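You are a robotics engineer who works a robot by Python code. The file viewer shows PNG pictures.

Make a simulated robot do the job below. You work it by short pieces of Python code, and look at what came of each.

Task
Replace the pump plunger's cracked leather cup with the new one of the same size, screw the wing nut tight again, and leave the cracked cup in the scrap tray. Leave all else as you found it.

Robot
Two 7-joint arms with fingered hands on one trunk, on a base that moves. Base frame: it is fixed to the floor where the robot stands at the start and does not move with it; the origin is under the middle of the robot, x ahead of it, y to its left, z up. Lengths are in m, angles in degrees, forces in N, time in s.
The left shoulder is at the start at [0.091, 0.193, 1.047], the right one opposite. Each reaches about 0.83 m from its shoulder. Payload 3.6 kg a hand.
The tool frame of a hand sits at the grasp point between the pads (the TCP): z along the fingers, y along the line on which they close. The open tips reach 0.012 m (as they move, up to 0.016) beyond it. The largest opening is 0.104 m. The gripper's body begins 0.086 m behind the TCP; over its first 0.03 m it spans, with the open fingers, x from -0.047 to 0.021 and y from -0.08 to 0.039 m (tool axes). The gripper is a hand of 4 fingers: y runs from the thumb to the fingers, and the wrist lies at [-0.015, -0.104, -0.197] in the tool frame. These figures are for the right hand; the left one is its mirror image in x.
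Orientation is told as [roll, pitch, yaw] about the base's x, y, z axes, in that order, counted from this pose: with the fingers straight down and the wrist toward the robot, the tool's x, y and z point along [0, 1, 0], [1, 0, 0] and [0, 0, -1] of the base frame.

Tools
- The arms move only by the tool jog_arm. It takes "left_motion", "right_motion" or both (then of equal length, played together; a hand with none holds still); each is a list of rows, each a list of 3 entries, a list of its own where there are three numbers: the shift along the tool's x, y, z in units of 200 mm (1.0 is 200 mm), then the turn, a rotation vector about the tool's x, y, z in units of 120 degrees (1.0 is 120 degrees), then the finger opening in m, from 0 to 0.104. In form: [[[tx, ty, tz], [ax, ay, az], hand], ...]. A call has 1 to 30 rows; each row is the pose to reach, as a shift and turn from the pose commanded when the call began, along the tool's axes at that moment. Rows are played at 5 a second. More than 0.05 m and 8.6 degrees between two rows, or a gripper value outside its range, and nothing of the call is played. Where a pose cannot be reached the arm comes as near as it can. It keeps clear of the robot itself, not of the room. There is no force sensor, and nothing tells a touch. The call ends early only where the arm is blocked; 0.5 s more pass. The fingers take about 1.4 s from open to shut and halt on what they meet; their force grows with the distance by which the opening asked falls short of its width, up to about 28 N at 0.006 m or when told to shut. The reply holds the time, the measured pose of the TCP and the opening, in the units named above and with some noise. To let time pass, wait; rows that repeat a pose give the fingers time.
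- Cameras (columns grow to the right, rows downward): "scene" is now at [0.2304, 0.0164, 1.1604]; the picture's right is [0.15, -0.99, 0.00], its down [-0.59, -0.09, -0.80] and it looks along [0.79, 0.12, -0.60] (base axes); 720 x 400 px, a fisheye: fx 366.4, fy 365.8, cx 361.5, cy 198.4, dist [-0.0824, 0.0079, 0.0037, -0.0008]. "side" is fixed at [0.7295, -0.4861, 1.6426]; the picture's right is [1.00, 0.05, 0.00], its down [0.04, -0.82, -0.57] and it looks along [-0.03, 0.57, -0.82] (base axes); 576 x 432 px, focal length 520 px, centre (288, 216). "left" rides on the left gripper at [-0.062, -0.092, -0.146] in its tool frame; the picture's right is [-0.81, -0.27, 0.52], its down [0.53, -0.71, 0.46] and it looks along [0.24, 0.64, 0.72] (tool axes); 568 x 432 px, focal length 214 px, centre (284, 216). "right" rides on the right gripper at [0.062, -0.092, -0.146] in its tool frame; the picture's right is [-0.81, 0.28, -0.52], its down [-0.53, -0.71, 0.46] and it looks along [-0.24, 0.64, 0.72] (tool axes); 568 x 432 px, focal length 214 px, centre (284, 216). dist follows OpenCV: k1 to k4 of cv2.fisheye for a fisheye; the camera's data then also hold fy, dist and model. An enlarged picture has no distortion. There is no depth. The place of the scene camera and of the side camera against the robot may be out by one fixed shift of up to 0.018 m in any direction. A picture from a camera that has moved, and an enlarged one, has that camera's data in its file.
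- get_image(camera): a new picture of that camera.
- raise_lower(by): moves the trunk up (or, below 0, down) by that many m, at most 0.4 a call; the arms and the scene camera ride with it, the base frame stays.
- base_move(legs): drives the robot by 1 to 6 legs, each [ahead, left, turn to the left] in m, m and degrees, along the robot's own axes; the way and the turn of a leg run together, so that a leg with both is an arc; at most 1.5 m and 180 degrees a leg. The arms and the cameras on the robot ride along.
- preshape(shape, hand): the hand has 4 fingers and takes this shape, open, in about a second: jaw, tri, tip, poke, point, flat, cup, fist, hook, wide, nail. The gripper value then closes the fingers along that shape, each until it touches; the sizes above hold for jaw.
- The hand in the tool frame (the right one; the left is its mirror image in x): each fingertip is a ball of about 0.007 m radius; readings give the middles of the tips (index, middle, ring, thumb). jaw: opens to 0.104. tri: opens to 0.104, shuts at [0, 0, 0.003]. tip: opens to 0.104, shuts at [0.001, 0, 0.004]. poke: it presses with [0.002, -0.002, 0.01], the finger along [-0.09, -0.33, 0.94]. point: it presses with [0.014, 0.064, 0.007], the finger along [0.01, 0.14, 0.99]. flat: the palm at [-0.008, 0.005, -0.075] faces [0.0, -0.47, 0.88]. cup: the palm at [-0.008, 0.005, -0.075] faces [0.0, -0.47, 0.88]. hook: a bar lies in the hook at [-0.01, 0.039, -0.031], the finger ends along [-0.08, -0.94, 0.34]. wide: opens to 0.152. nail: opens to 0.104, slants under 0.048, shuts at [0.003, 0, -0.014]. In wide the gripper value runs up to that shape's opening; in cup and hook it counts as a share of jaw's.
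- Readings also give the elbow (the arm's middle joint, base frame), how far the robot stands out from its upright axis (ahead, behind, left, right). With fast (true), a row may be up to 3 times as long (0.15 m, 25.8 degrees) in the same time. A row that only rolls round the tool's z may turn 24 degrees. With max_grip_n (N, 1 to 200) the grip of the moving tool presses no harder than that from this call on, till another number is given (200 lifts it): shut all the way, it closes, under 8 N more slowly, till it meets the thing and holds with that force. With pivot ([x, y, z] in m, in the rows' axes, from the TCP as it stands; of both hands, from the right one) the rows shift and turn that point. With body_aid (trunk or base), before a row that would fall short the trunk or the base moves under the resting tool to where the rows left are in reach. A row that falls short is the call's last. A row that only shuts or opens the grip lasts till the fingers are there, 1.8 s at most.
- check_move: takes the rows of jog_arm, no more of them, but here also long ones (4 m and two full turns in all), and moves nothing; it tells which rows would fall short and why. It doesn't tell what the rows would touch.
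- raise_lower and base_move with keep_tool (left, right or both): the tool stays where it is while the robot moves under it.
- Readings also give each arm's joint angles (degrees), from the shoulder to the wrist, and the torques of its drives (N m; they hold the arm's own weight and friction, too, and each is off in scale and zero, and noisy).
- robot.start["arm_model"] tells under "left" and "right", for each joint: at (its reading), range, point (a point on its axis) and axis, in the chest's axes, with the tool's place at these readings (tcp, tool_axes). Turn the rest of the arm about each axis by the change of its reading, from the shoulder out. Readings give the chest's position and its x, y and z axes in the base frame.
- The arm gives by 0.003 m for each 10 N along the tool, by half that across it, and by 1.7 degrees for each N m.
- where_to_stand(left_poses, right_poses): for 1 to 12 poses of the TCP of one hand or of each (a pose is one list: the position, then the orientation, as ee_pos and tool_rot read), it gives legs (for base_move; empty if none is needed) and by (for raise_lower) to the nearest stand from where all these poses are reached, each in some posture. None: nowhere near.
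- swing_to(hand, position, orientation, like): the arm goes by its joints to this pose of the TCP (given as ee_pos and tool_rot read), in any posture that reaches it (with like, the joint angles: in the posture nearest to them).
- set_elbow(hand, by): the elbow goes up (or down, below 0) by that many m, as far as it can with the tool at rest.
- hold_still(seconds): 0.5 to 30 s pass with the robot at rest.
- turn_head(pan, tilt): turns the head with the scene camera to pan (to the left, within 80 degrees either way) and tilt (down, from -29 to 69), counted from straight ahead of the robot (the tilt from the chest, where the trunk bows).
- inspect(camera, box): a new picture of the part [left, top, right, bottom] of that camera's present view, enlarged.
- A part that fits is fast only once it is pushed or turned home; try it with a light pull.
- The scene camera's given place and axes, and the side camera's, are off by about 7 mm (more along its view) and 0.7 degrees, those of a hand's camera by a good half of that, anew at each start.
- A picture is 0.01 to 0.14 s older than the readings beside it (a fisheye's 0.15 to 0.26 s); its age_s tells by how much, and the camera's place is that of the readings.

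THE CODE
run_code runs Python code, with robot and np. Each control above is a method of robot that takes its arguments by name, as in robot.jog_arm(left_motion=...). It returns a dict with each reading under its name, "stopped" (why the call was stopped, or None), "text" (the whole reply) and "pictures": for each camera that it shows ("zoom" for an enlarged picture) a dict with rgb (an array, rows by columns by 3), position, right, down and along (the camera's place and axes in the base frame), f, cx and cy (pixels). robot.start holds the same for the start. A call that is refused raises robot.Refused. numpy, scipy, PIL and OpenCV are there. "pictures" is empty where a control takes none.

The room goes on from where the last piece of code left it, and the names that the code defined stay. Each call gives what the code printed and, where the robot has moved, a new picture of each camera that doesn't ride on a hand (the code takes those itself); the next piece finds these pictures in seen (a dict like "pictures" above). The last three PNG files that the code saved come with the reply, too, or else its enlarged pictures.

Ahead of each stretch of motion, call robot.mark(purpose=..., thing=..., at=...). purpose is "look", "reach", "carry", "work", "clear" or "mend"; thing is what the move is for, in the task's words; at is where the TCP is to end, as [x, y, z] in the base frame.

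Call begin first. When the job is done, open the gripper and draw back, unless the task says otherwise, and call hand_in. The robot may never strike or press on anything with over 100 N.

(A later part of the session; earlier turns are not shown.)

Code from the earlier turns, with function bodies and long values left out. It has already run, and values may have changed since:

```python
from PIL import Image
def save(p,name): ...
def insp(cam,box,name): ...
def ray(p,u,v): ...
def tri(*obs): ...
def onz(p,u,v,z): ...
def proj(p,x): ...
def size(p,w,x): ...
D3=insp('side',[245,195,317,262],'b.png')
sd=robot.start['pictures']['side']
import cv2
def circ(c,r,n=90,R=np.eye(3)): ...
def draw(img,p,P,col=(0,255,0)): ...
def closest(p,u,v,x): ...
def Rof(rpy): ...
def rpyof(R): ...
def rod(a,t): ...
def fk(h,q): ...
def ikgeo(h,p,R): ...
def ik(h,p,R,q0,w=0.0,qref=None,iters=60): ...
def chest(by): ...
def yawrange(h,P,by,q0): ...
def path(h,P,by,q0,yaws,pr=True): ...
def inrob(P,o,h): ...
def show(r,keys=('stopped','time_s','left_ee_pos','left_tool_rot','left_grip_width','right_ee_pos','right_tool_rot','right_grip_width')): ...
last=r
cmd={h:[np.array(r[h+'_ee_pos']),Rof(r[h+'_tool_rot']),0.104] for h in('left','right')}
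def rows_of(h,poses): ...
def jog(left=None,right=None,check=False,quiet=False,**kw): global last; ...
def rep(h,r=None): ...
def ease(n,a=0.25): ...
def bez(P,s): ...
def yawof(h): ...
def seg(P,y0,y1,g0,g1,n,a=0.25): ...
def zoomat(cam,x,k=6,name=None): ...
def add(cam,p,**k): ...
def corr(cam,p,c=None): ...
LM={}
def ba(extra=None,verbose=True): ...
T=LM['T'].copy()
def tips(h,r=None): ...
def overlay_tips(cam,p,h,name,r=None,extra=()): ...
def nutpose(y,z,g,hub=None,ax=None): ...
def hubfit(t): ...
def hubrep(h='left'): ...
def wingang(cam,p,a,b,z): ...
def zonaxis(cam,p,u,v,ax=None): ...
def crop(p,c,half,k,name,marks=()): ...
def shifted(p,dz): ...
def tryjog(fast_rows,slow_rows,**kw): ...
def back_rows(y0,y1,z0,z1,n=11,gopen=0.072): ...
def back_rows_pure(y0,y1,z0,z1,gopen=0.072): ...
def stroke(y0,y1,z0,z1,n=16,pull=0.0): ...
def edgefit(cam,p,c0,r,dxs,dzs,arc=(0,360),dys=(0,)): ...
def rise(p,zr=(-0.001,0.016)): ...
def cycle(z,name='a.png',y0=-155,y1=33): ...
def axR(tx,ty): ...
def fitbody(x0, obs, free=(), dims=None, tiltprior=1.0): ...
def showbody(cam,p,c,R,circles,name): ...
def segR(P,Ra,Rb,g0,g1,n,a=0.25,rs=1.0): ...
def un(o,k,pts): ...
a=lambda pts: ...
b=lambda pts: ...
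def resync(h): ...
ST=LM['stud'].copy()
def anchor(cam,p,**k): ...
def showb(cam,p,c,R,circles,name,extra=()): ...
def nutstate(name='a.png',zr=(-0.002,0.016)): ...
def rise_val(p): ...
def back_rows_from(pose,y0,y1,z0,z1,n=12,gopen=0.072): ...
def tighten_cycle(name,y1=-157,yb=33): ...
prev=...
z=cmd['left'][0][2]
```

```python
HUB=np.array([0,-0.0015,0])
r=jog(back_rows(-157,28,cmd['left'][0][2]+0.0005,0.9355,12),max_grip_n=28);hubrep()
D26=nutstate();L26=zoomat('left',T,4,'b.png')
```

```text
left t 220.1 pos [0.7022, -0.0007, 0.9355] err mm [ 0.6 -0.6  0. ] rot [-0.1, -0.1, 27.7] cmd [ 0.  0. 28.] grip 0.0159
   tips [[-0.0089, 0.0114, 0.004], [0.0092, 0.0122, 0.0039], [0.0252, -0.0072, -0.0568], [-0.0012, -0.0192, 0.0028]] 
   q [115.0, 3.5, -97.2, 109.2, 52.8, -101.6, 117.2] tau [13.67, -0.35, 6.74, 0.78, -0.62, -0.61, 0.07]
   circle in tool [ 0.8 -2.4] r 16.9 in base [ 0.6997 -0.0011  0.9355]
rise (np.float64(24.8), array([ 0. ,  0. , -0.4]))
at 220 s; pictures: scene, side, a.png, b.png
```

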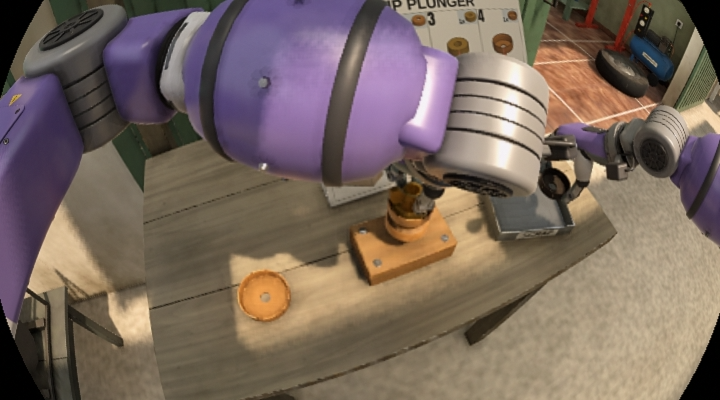

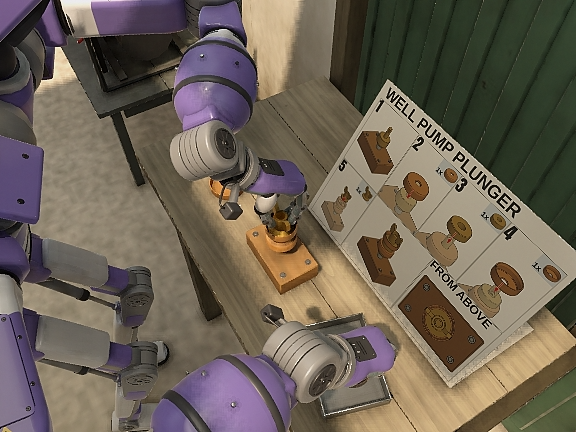

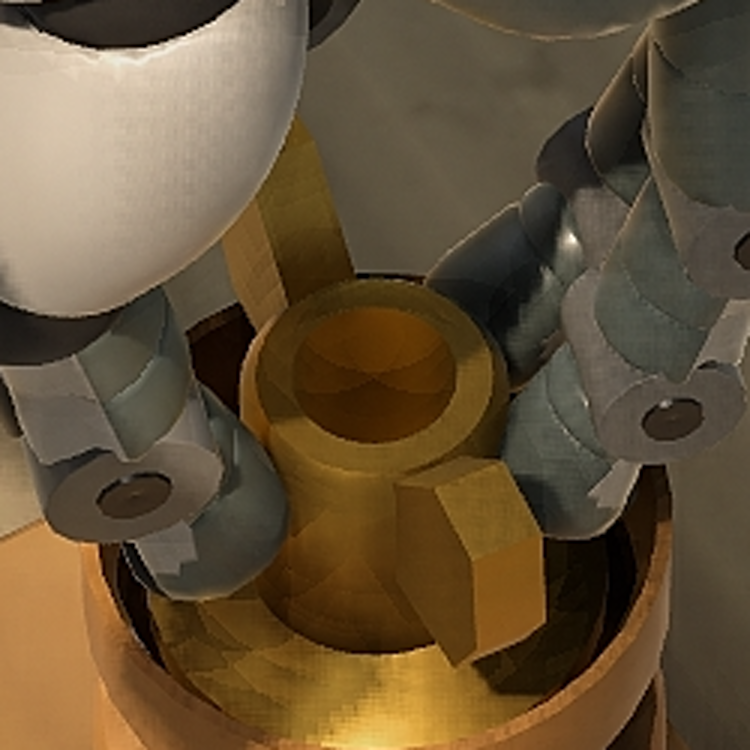

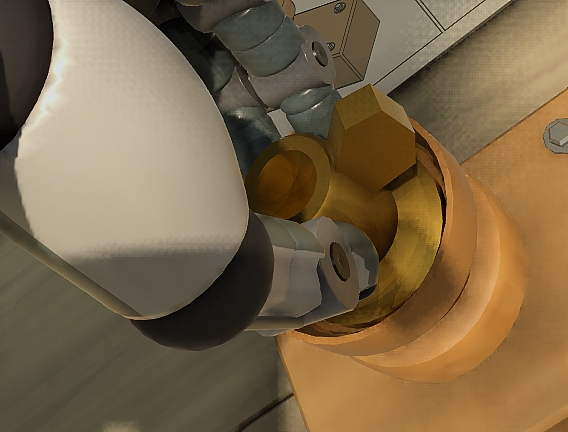

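```python
def nearwing(p,u,v,o=(147,80),k=3):
    A=onz(corr('side',p),o[0]+u/k,o[1]+v/k,LM['T'][2]+0.0103);d=A[:2]-LM['T'][:2];return round(np.degrees(np.arctan2(d[1],d[0])),1),round(np.linalg.norm(d),4)
print('start',nearwing(D3,335,179,(0,0),1),'now',nearwing(D26,484,507))
z=cmd['left'][0][2]
r=jog([nutpose(28,z,0.0)]+stroke(28,-7,z,z-0.0002,8),max_grip_n=28);hubrep()
D27=nutstate();L27=zoomat('left',T,4,'b.png')
```

```text
start (np.float64(-56.9), np.float64(0.0244)) now (np.float64(-62.4), np.float64(0.0244))
left t 222.4 pos [0.7016, -0.0028, 0.9355] err mm [-0.2 -1.8  0.2] rot [0.1, 0.0, -6.6] cmd [ 0.  0. -7.] grip 0.0114
   tips [[-0.0066, 0.0091, 0.0028], [0.0106, 0.0108, 0.0039], [0.0251, -0.0047, -0.0655], [-0.005, -0.0155, 0.002]] 
   q [117.6, 14.3, -100.2, 116.8, 48.5, -77.4, 88.4] tau [14.28, 3.22, 5.82, -0.18, -0.75, -1.27, -0.16]
   circle in tool [ 3.2 -2.6] r 15.3 in base [0.6994 0.0007 0.9355]
rise (np.float64(34.9), array([ 0. ,  0. , -0.8]))
at 222 s; pictures: scene, side, a.png, b.png
```

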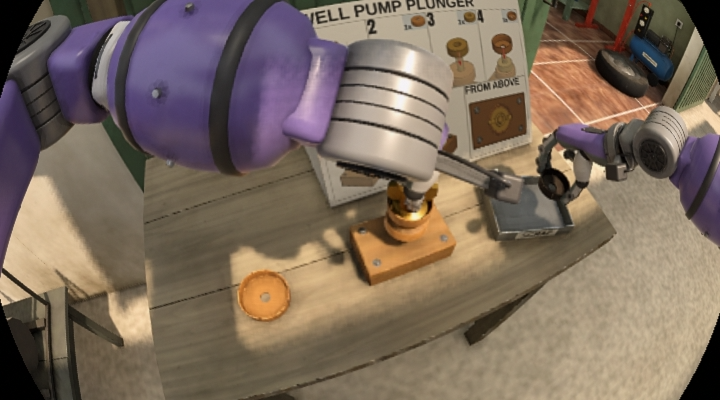

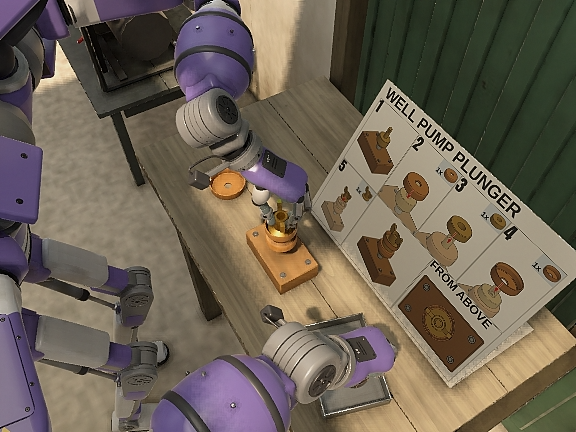

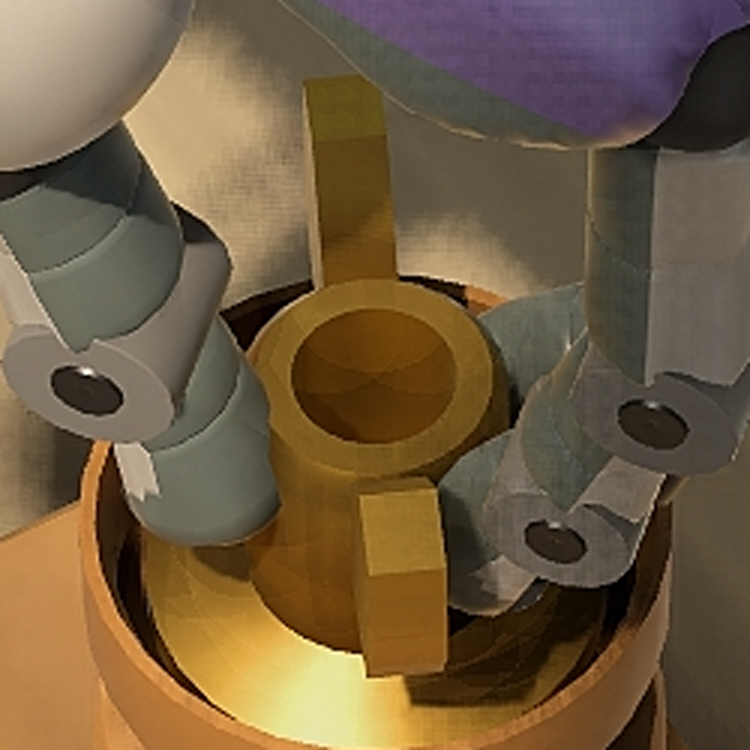

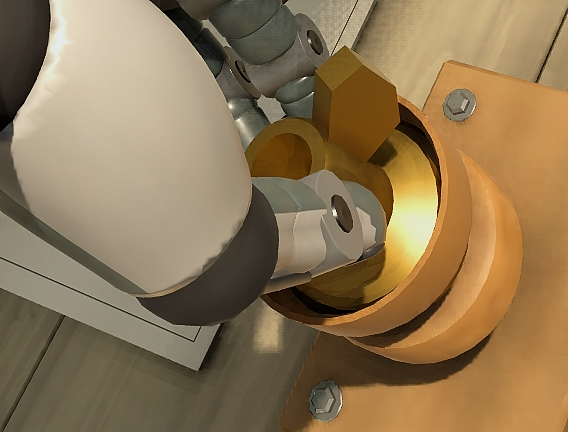

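```python
print('now',nearwing(D27,401,531))
z=cmd['left'][0][2]
r=jog(stroke(-7,-22,z,z,5),max_grip_n=28);hubrep()
D28=nutstate();L28=zoomat('left',T,4,'b.png')
```

```text
now (np.float64(-80.8), np.float64(0.0249))
left t 223.7 pos [0.7012, -0.0034, 0.9351] err mm [-0.5 -2.  -0.2] rot [0.1, 0.1, -21.3] cmd [  0.   0. -22.] grip 0.0107
   tips [[-0.01, 0.0081, 0.0034], [0.0106, 0.0108, 0.0039], [0.0251, -0.0047, -0.0655], [-0.0033, -0.0156, 0.0022]] 
   q [119.1, 18.5, -101.4, 117.1, 50.9, -65.3, 73.6] tau [15.7, 2.77, 6.8, -1.27, -1.07, -0.66, -0.36]
   circle in tool [ 1.7 -1.4] r 15.1 in base [ 0.7005 -0.0013  0.9351]
rise (np.float64(34.8), array([ 0.,  0., -1.]))
at 224 s; pictures: scene, side, a.png, b.png
```

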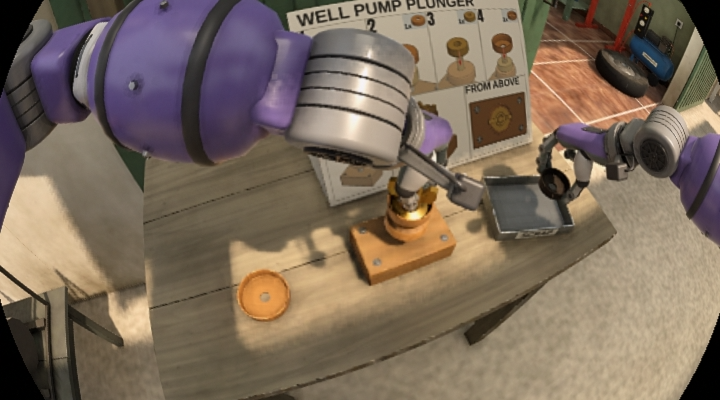

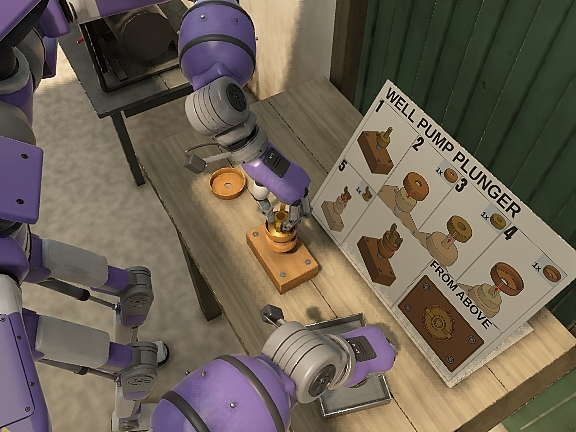

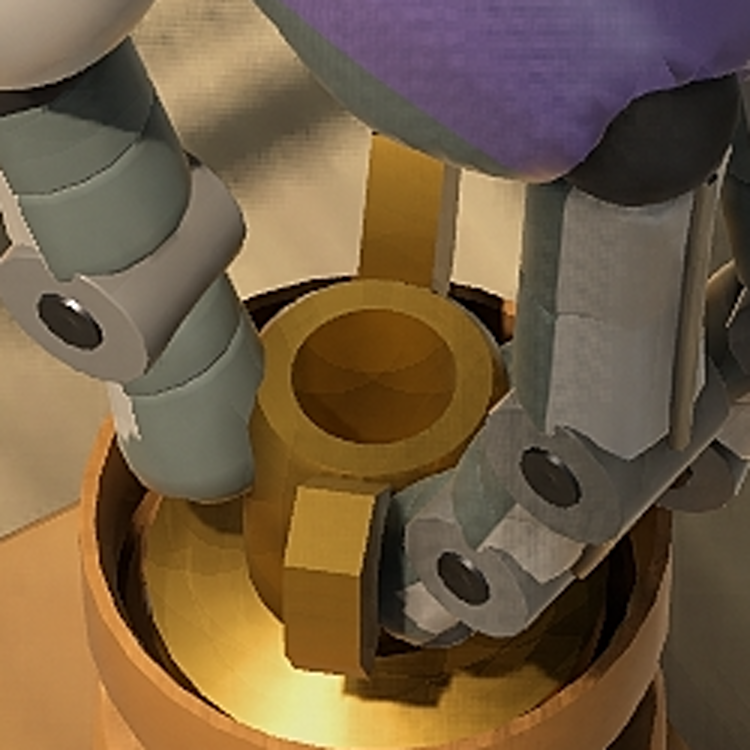

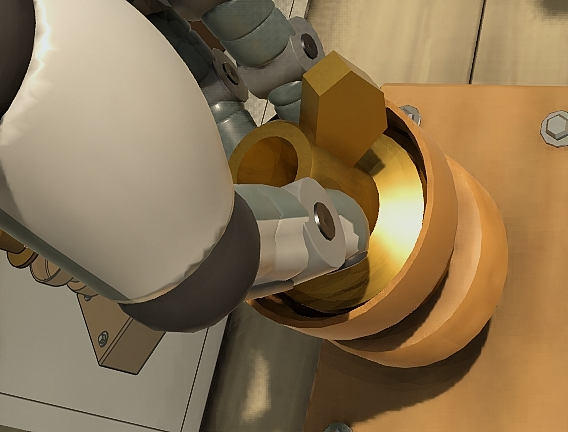

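```python
print('now',nearwing(D28,330,529))
z=cmd['left'][0][2]
r=jog(stroke(-22,-34,z,z,4),max_grip_n=28);hubrep()
D29=nutstate();L29=zoomat('left',T,4,'b.png')
```

```text
now (np.float64(-95.5), np.float64(0.0248))
left t 224.9 pos [0.7019, -0.002, 0.9349] err mm [ 0.4 -0.4 -0.4] rot [0.1, 0.1, -33.0] cmd [  0.   0. -34.] grip 0.0108
   tips [[-0.0098, 0.0095, 0.0035], [0.0113, 0.0095, 0.0042], [0.0251, -0.0047, -0.0655], [-0.0073, -0.0153, 0.0022]] 
   q [119.5, 21.1, -101.9, 115.6, 55.6, -56.2, 59.1] tau [14.95, 1.38, 6.9, 0.28, -0.88, 0.1, -0.31]
   circle in tool [ 0.8 -2. ] r 15.6 in base [ 0.7007 -0.0003  0.9349]
rise (np.float64(34.6), array([ 0.25,  0.  , -0.8 ]))
at 225 s; pictures: scene, side, a.png, b.png
```

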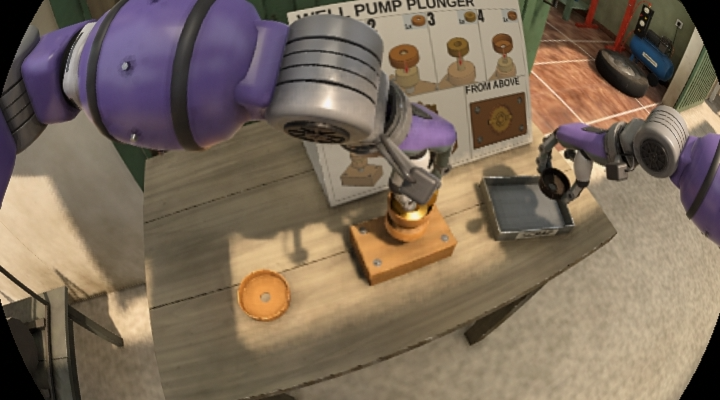

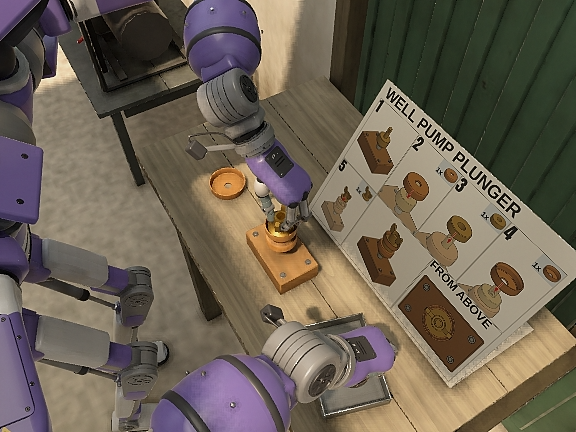

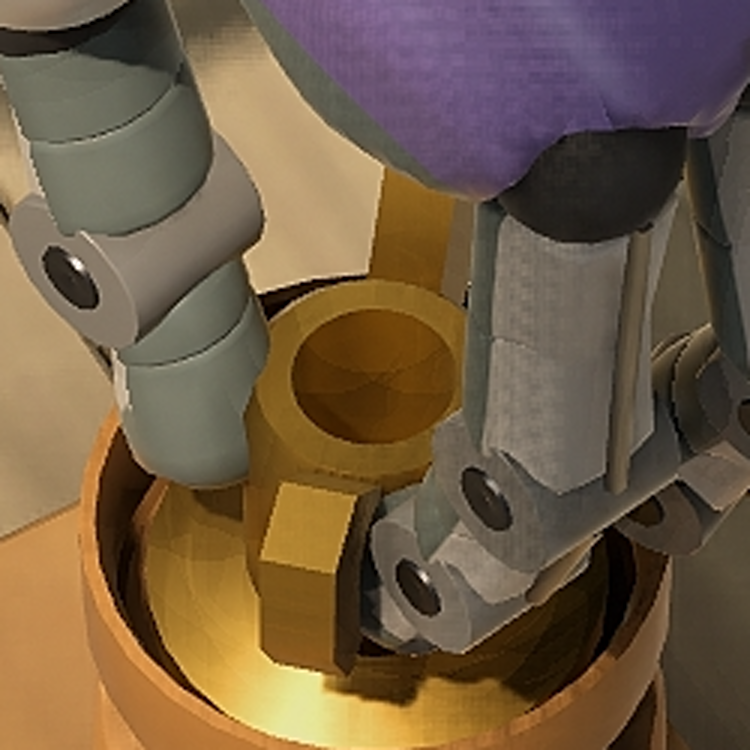

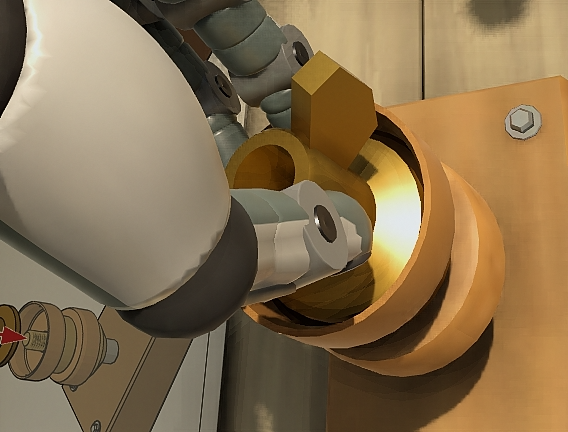

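```python
print('now',nearwing(D29,308,528))
p0=cmd['left'][0].copy();Rl=cmd['left'][1]
LE=np.array([0.63,0.23,1.02])
P=[(p0,Rof([0,0,-31]),0.03),(p0,Rof([0,0,-31]),0.068)]+seg([p0,p0+[0,0,0.09],[0.68,0.08,1.03],LE],-31,-10,0.07,0.1,12,0.25)
jog(P,check=True)
robot.mark(purpose='clear',thing='wing nut',at=[float(x) for x in LE])
r=jog(P)
D30=nutstate('n1.png');S30=zoomat('scene',ST-[0,0,0.01],3.5,'a.png')
S31=zoomat('scene',[0.81,-0.2,0.82],2.6,'b.png')
big=cv2.resize(sd['rgb'][295:432,280:417],None,fx=6,fy=6,interpolation=cv2.INTER_CUBIC);save(big,'c.png')
```

```text
now (np.float64(-100.0), np.float64(0.0251))
every row is in reach
left fingertips at the last pose, as now bent (base frame): [[0.637, 0.219, 1.017], [0.642, 0.239, 1.016], [0.63, 0.256, 1.086], [0.613, 0.226, 1.018]]
left t 229.1 pos [0.6283, 0.2288, 1.0195] err mm [-1.7 -1.2 -0.5] rot [0.0, -0.2, -10.1] cmd [  0.   0. -10.] grip 0.0969
   tips [[-0.0092, 0.0546, 0.0046], [0.0092, 0.057, 0.004], [0.0253, -0.0072, -0.0553], [0.0, -0.058, 0.0016]] 
   q [129.6, 67.2, -96.7, 137.9, 68.7, -64.6, 51.8] tau [10.29, -2.13, 6.3, -0.61, -0.39, 0.23, -0.01]
rise (np.float64(35.0), array([-0.25,  0.  , -0.8 ]))
at 229 s; pictures: scene, side, a.png, b.png, c.png
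```

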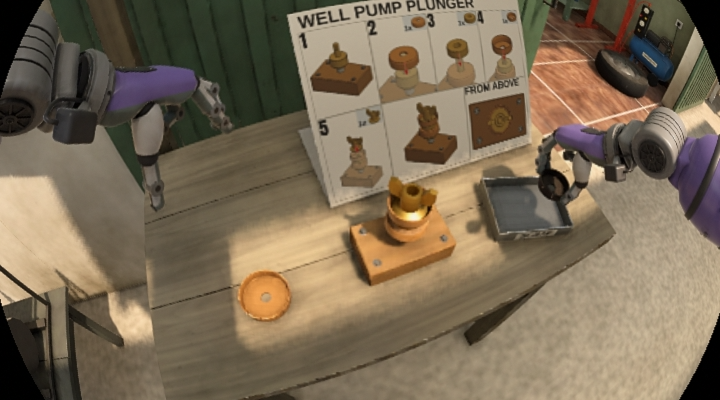

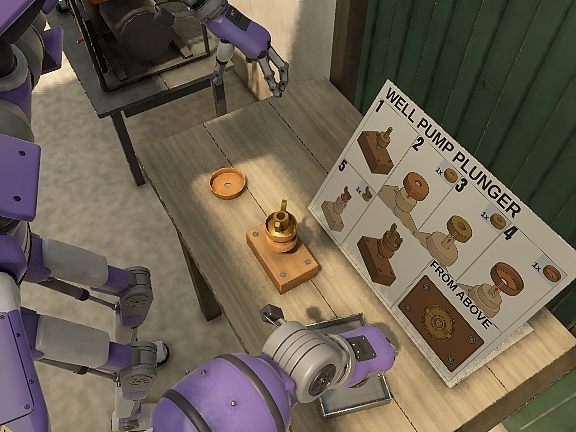

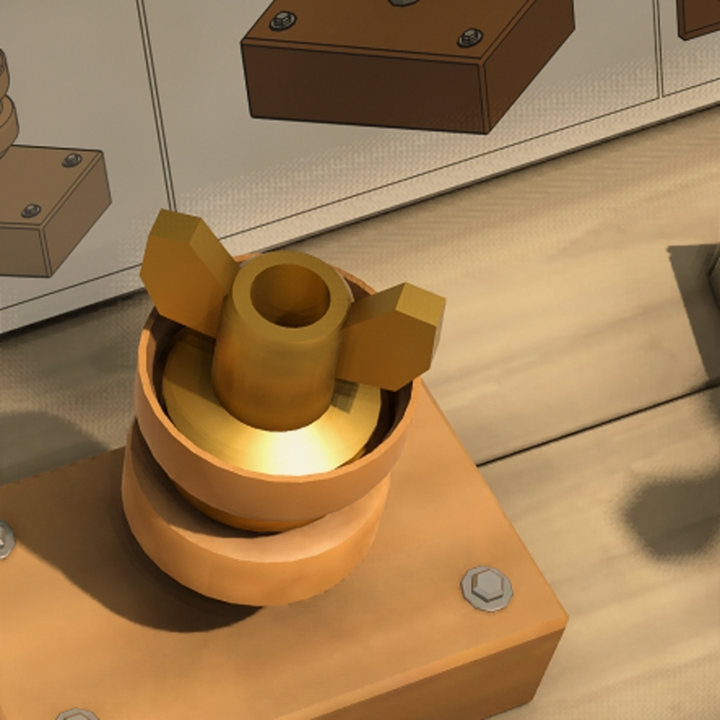

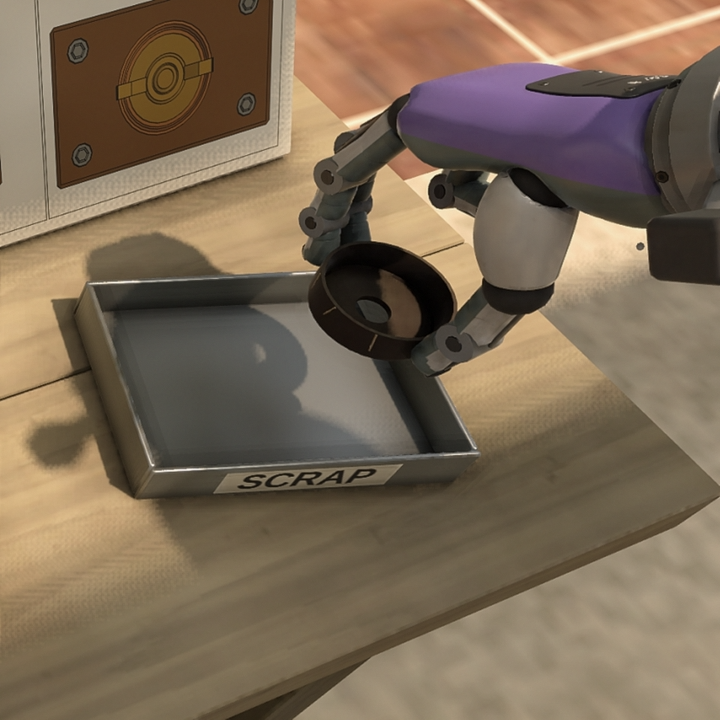

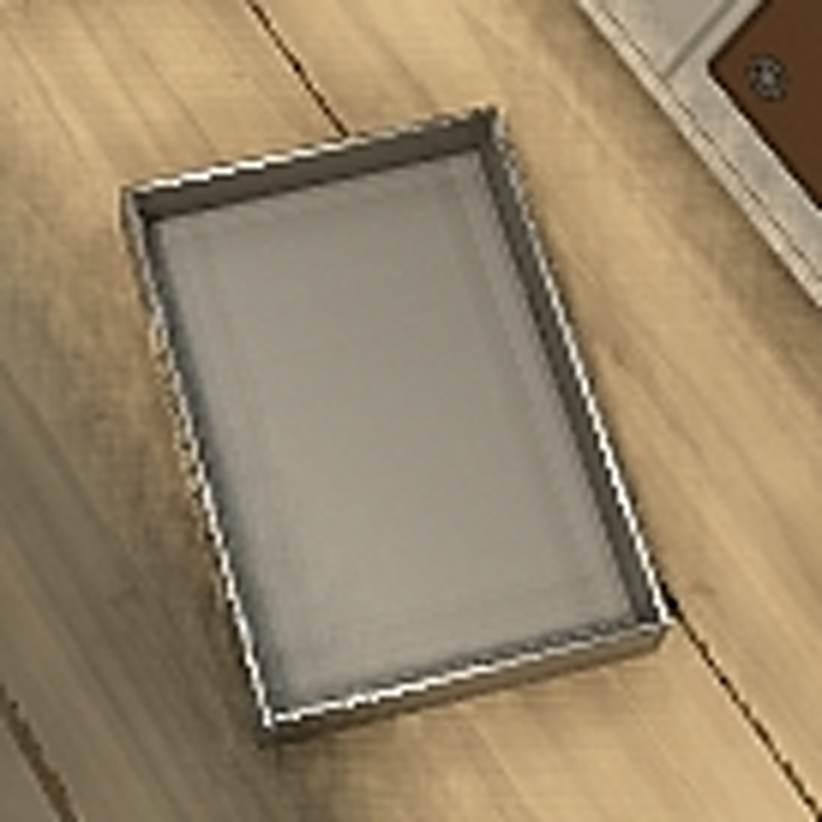

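```python
qs=corr('scene',S31);qd=corr('side',sd)
f=lambda u,v:(280+u/6,295+v/6)
cs=[]
for a,b in(((88,283),(122,187)),):pass
for a,b in(((152,470),(122,187)),((89,283),(498,108)),((480,454),(268,724))):
    x,e=tri((qs,*a),(qd,*f(*b)));print(x,e);cs.append(x)
print('floor corner',tri((qs,108,311),(qd,*f(481,151))))
TR=(cs[1]+cs[2])/2;print(TR,np.linalg.norm(cs[1]-cs[0]),np.linalg.norm(cs[2]-cs[0]),np.degrees(np.arctan2(*(cs[2]-cs[0])[1::-1])))
YT=-45
pe=np.r_[TR[:2],0.819]-Rof([0,0,YT])@[0,0.004,0]
p0=cmd['right'][0].copy()
Rp=[(bez([p0,[pe[0],pe[1],0.88],[pe[0],pe[1],0.86],pe],s),Rof([0,0,30+(YT-30)*min(1,s/0.78)]),0.0) for s in ease(17,0.2)]
jog(right=Rp,check=True);print(np.round([np.r_[p,rpyof(R)[2]] for p,R,_ in Rp],3))
```

```text
[ 0.7413 -0.1434  0.8251] [0.0008763434180132992, 0.0008763434180134683]
[ 0.8463 -0.1141  0.8234] [0.0004830348811990953, 0.0004830348811988837]
[ 0.7833 -0.2862  0.8246] [0.00020056971748524114, 0.0002005697174854314]
floor corner (array([ 0.8408, -0.125 ,  0.8139]), [0.0026413901399136488, 0.002641390139913552])
[ 0.8148 -0.2002  0.824 ] 0.1089960033540614 0.14888433786387523 -73.60830438790964
every row is in reach
right fingertips at the last pose, as now bent (base frame): [[0.841, -0.211, 0.815], [0.829, -0.224, 0.815], [0.794, -0.212, 0.884], [0.789, -0.173, 0.816]]
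[[  0.82   -0.225   0.875  28.036]
 [  0.819  -0.222   0.876  24.127]
 [  0.818  -0.217   0.876  18.286]
 [  0.817  -0.213   0.875  11.675]
 [  0.816  -0.209   0.874   5.063]
 [  0.815  -0.206   0.872  -1.548]
 [  0.814  -0.204   0.869  -8.16 ]
 [  0.813  -0.202   0.866 -14.771]
 [  0.813  -0.2     0.862 -21.383]
 [  0.813  -0.199   0.858 -27.994]
 [  0.812  -0.198   0.852 -34.606]
 [  0.812  -0.198   0.847 -41.217]
 [  0.812  -0.198   0.84  -45.   ]
 [  0.812  -0.197   0.833 -45.   ]
 [  0.812  -0.197   0.826 -45.   ]
 [  0.812  -0.197   0.821 -45.   ]
 [  0.812  -0.197   0.819 -45.   ]]
at 229 s; pictures: scene, side
```

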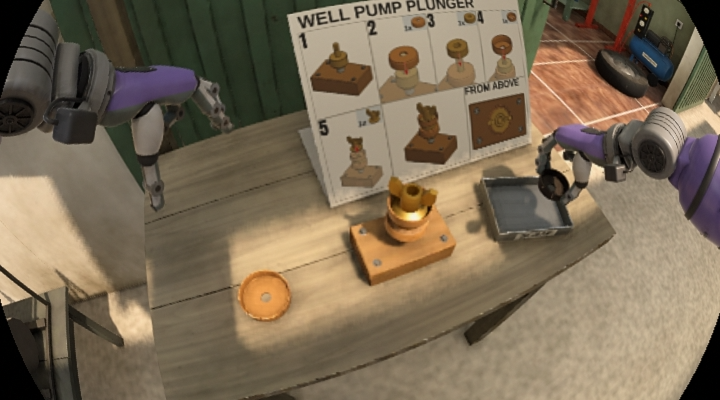

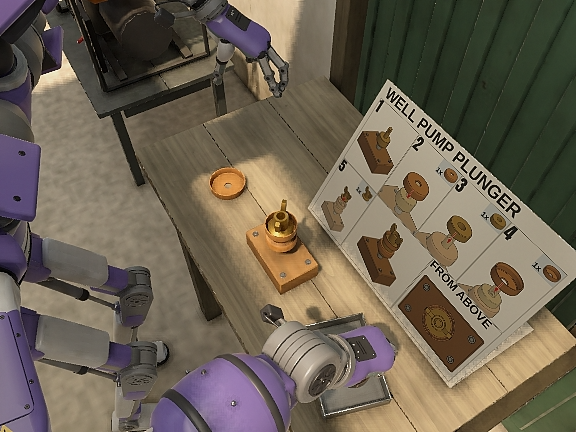

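```python
print(zonaxis('side',sd,*f(481,151),ax=np.array([0.8438,-0.1165])))
Rp[-1]=(Rp[-1][0]+[0,0,-0.0012],Rp[-1][1],0.0)
robot.mark(purpose='carry',thing='cracked leather cup',at=[float(x) for x in Rp[-1][0]])
r=jog(right=Rp)
R32=zoomat('right',np.r_[TR[:2],0.81],2,'a.png');S32=zoomat('scene',np.r_[TR[:2],0.81],3,'b.png');D32=zoomat('side',np.r_[TR[:2],0.81],3.5,'c.png')
```

```text
(np.float64(0.8000540705735025), array([ 0.6, -0.2]))
right t 233.1 pos [0.8142, -0.1961, 0.8176] err mm [ 2.2  1.3 -0.2] rot [0.0, -0.2, -45.3] cmd [  0.   0. -45.] grip 0.0469
   tips [[0.0084, 0.0289, 0.0042], [-0.0085, 0.03, 0.004], [-0.0253, -0.004, -0.0652], [-0.0005, -0.0349, 0.0027]] 
   q [74.3, 54.2, -67.9, 108.0, -151.5, 97.9, -70.0] tau [11.96, 8.37, 4.44, 1.09, -0.6, -0.01, 0.21]
at 233 s; pictures: scene, side, a.png, b.png, c.png
```

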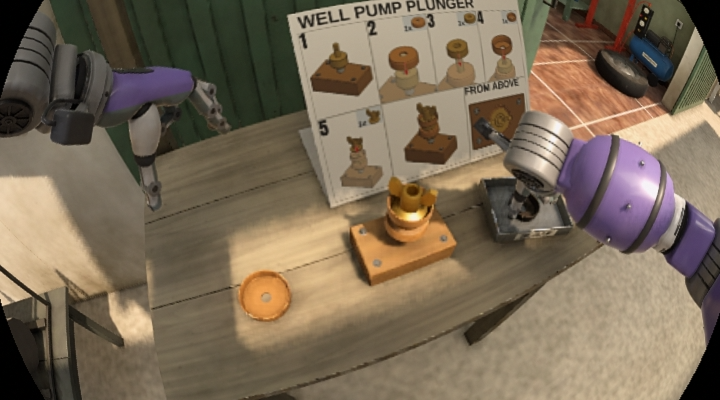

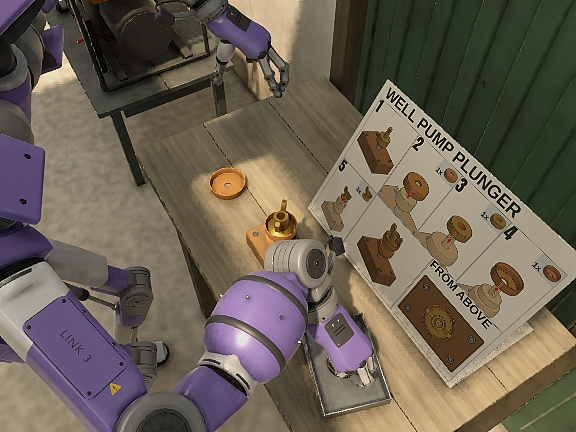

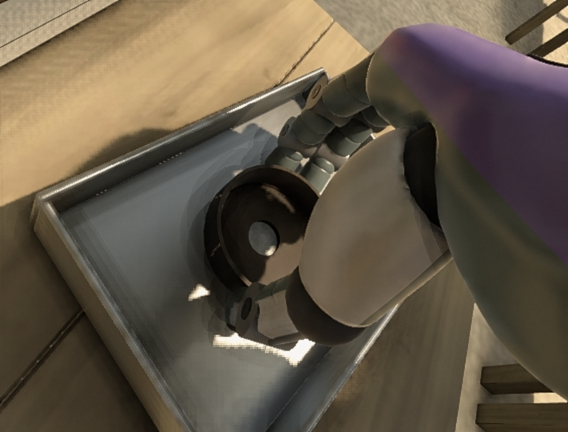

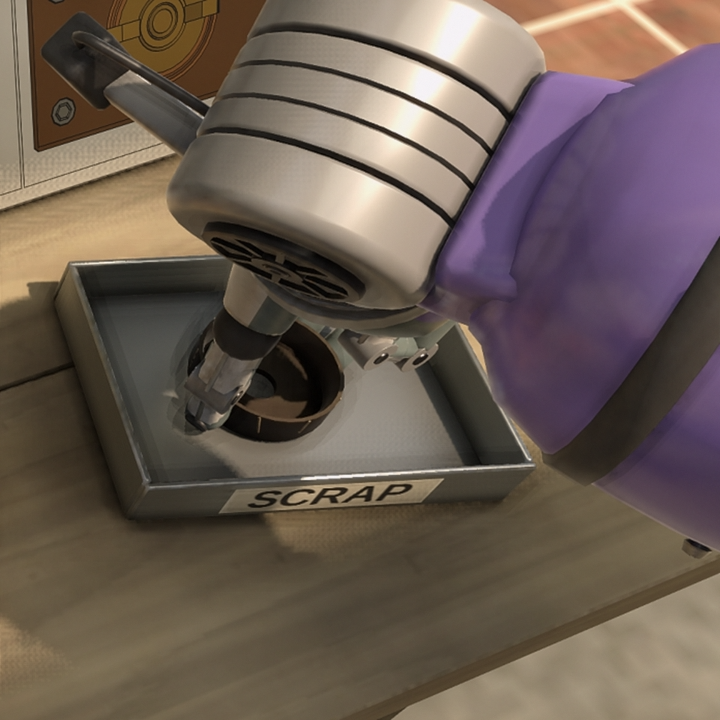

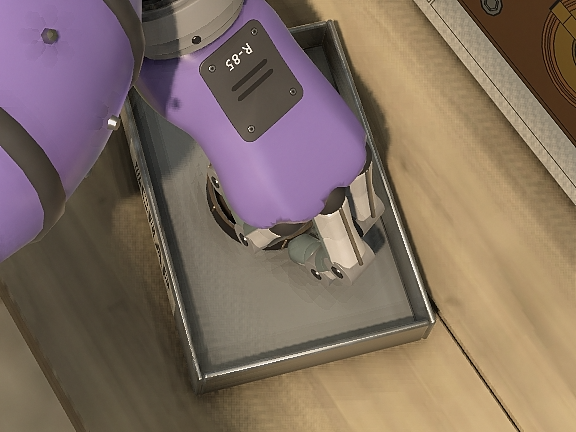

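```python
p0=cmd['right'][0].copy();Rr=cmd['right'][1];RE=np.array([0.73,-0.31,0.99])
P=[(p0,Rr,0.067),(p0+[0,0,0.008],Rr,0.067),(p0+[0,0,0.025],Rr,0.067)]
P+=seg([p0+[0,0,0.025],p0+[0,0,0.12],[0.78,-0.25,0.98],RE],-45,0,0.069,0.1,10,0.15)
jog(right=P,check=True)
robot.mark(purpose='clear',thing='cracked leather cup',at=[float(x) for x in RE])
r=jog(right=P)
D33=zoomat('side',T-[0,0,0.03],6,'a.png');S33=zoomat('scene',[0.76,-0.11,0.85],1.8,'b.png')
print(rise_val(zoomat('side',T,6)))
L33=zoomat('left',T-[0,0,0.03],4);R33=zoomat('right',T-[0,0,0.03],6);Image.fromarray(np.vstack([L33['rgb'],R33['rgb']])).save('c.png')
```

```text
every row is in reach
right fingertips at the last pose, as now bent (base frame): [[0.761, -0.3, 0.986], [0.762, -0.317, 0.986], [0.728, -0.334, 1.055], [0.697, -0.309, 0.987]]
right t 237.0 pos [0.7324, -0.3087, 0.9903] err mm [2.4 1.3 0.3] rot [-0.2, -0.3, -0.2] cmd [0. 0. 0.] grip 0.0963
   tips [[0.008, 0.0515, 0.005], [-0.0088, 0.0564, 0.004], [-0.0252, -0.0077, -0.0549], [0.0, -0.0582, 0.001]] 
   q [82.4, 107.9, -60.9, 134.9, -116.7, 56.0, -123.4] tau [3.25, 11.05, 4.46, -1.66, -0.42, -0.61, 0.27]
-0.8
at 237 s; pictures: scene, side, a.png, b.png, c.png
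```

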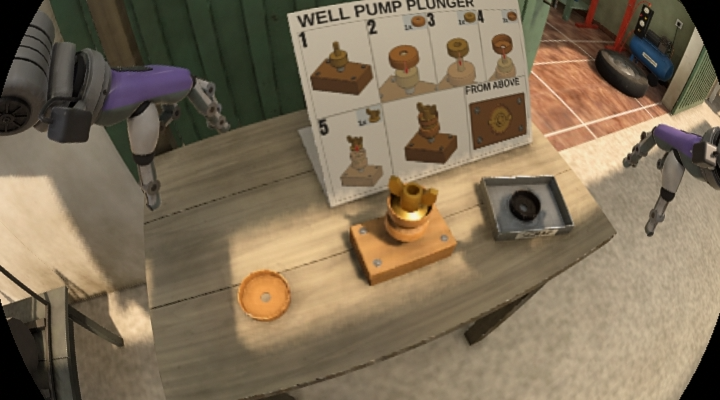

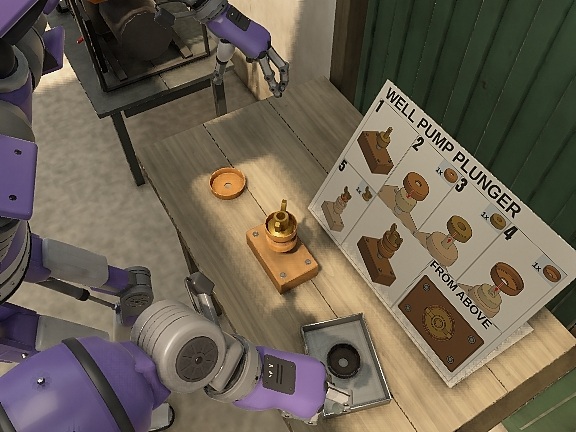

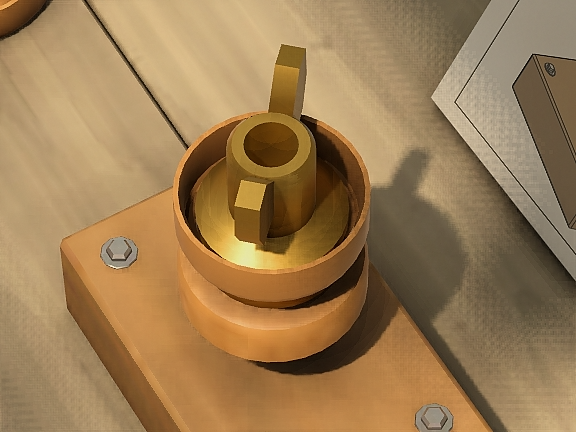

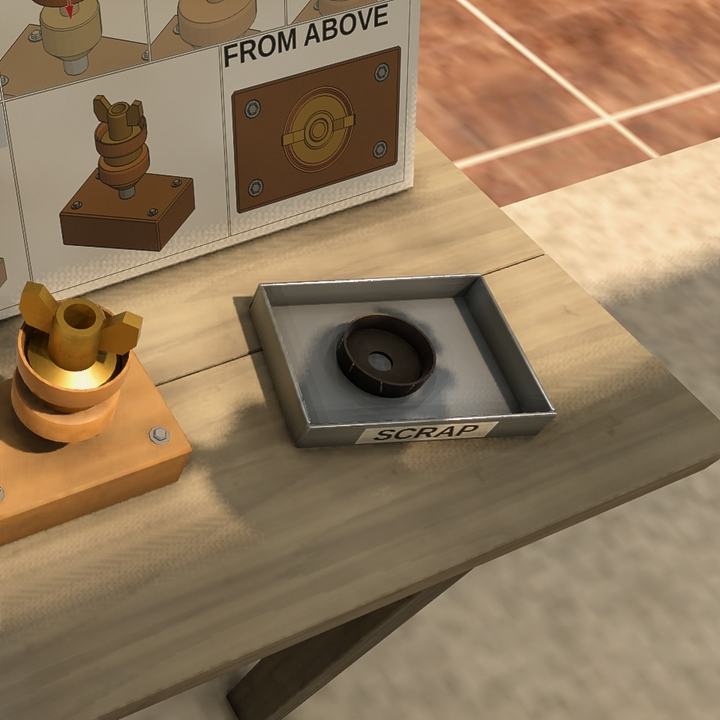

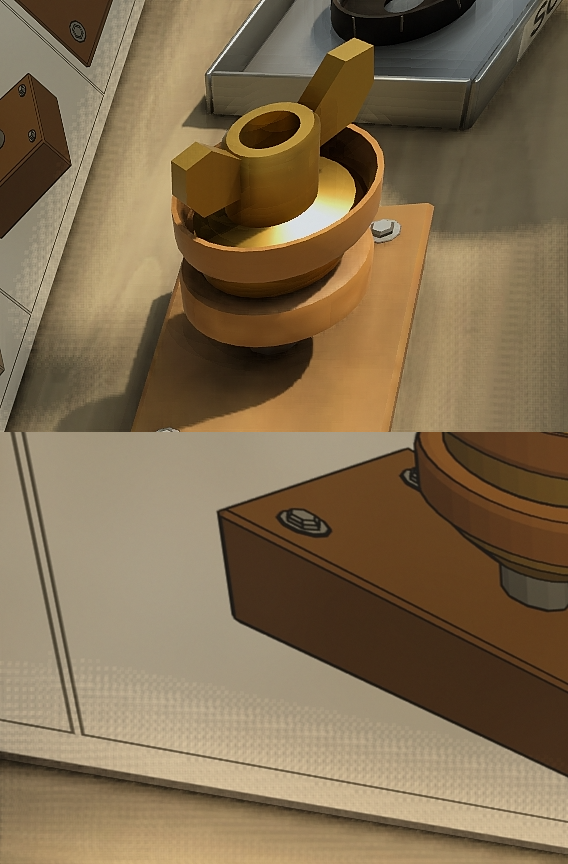

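Request:
hand_in()

```text
Handed in.
```

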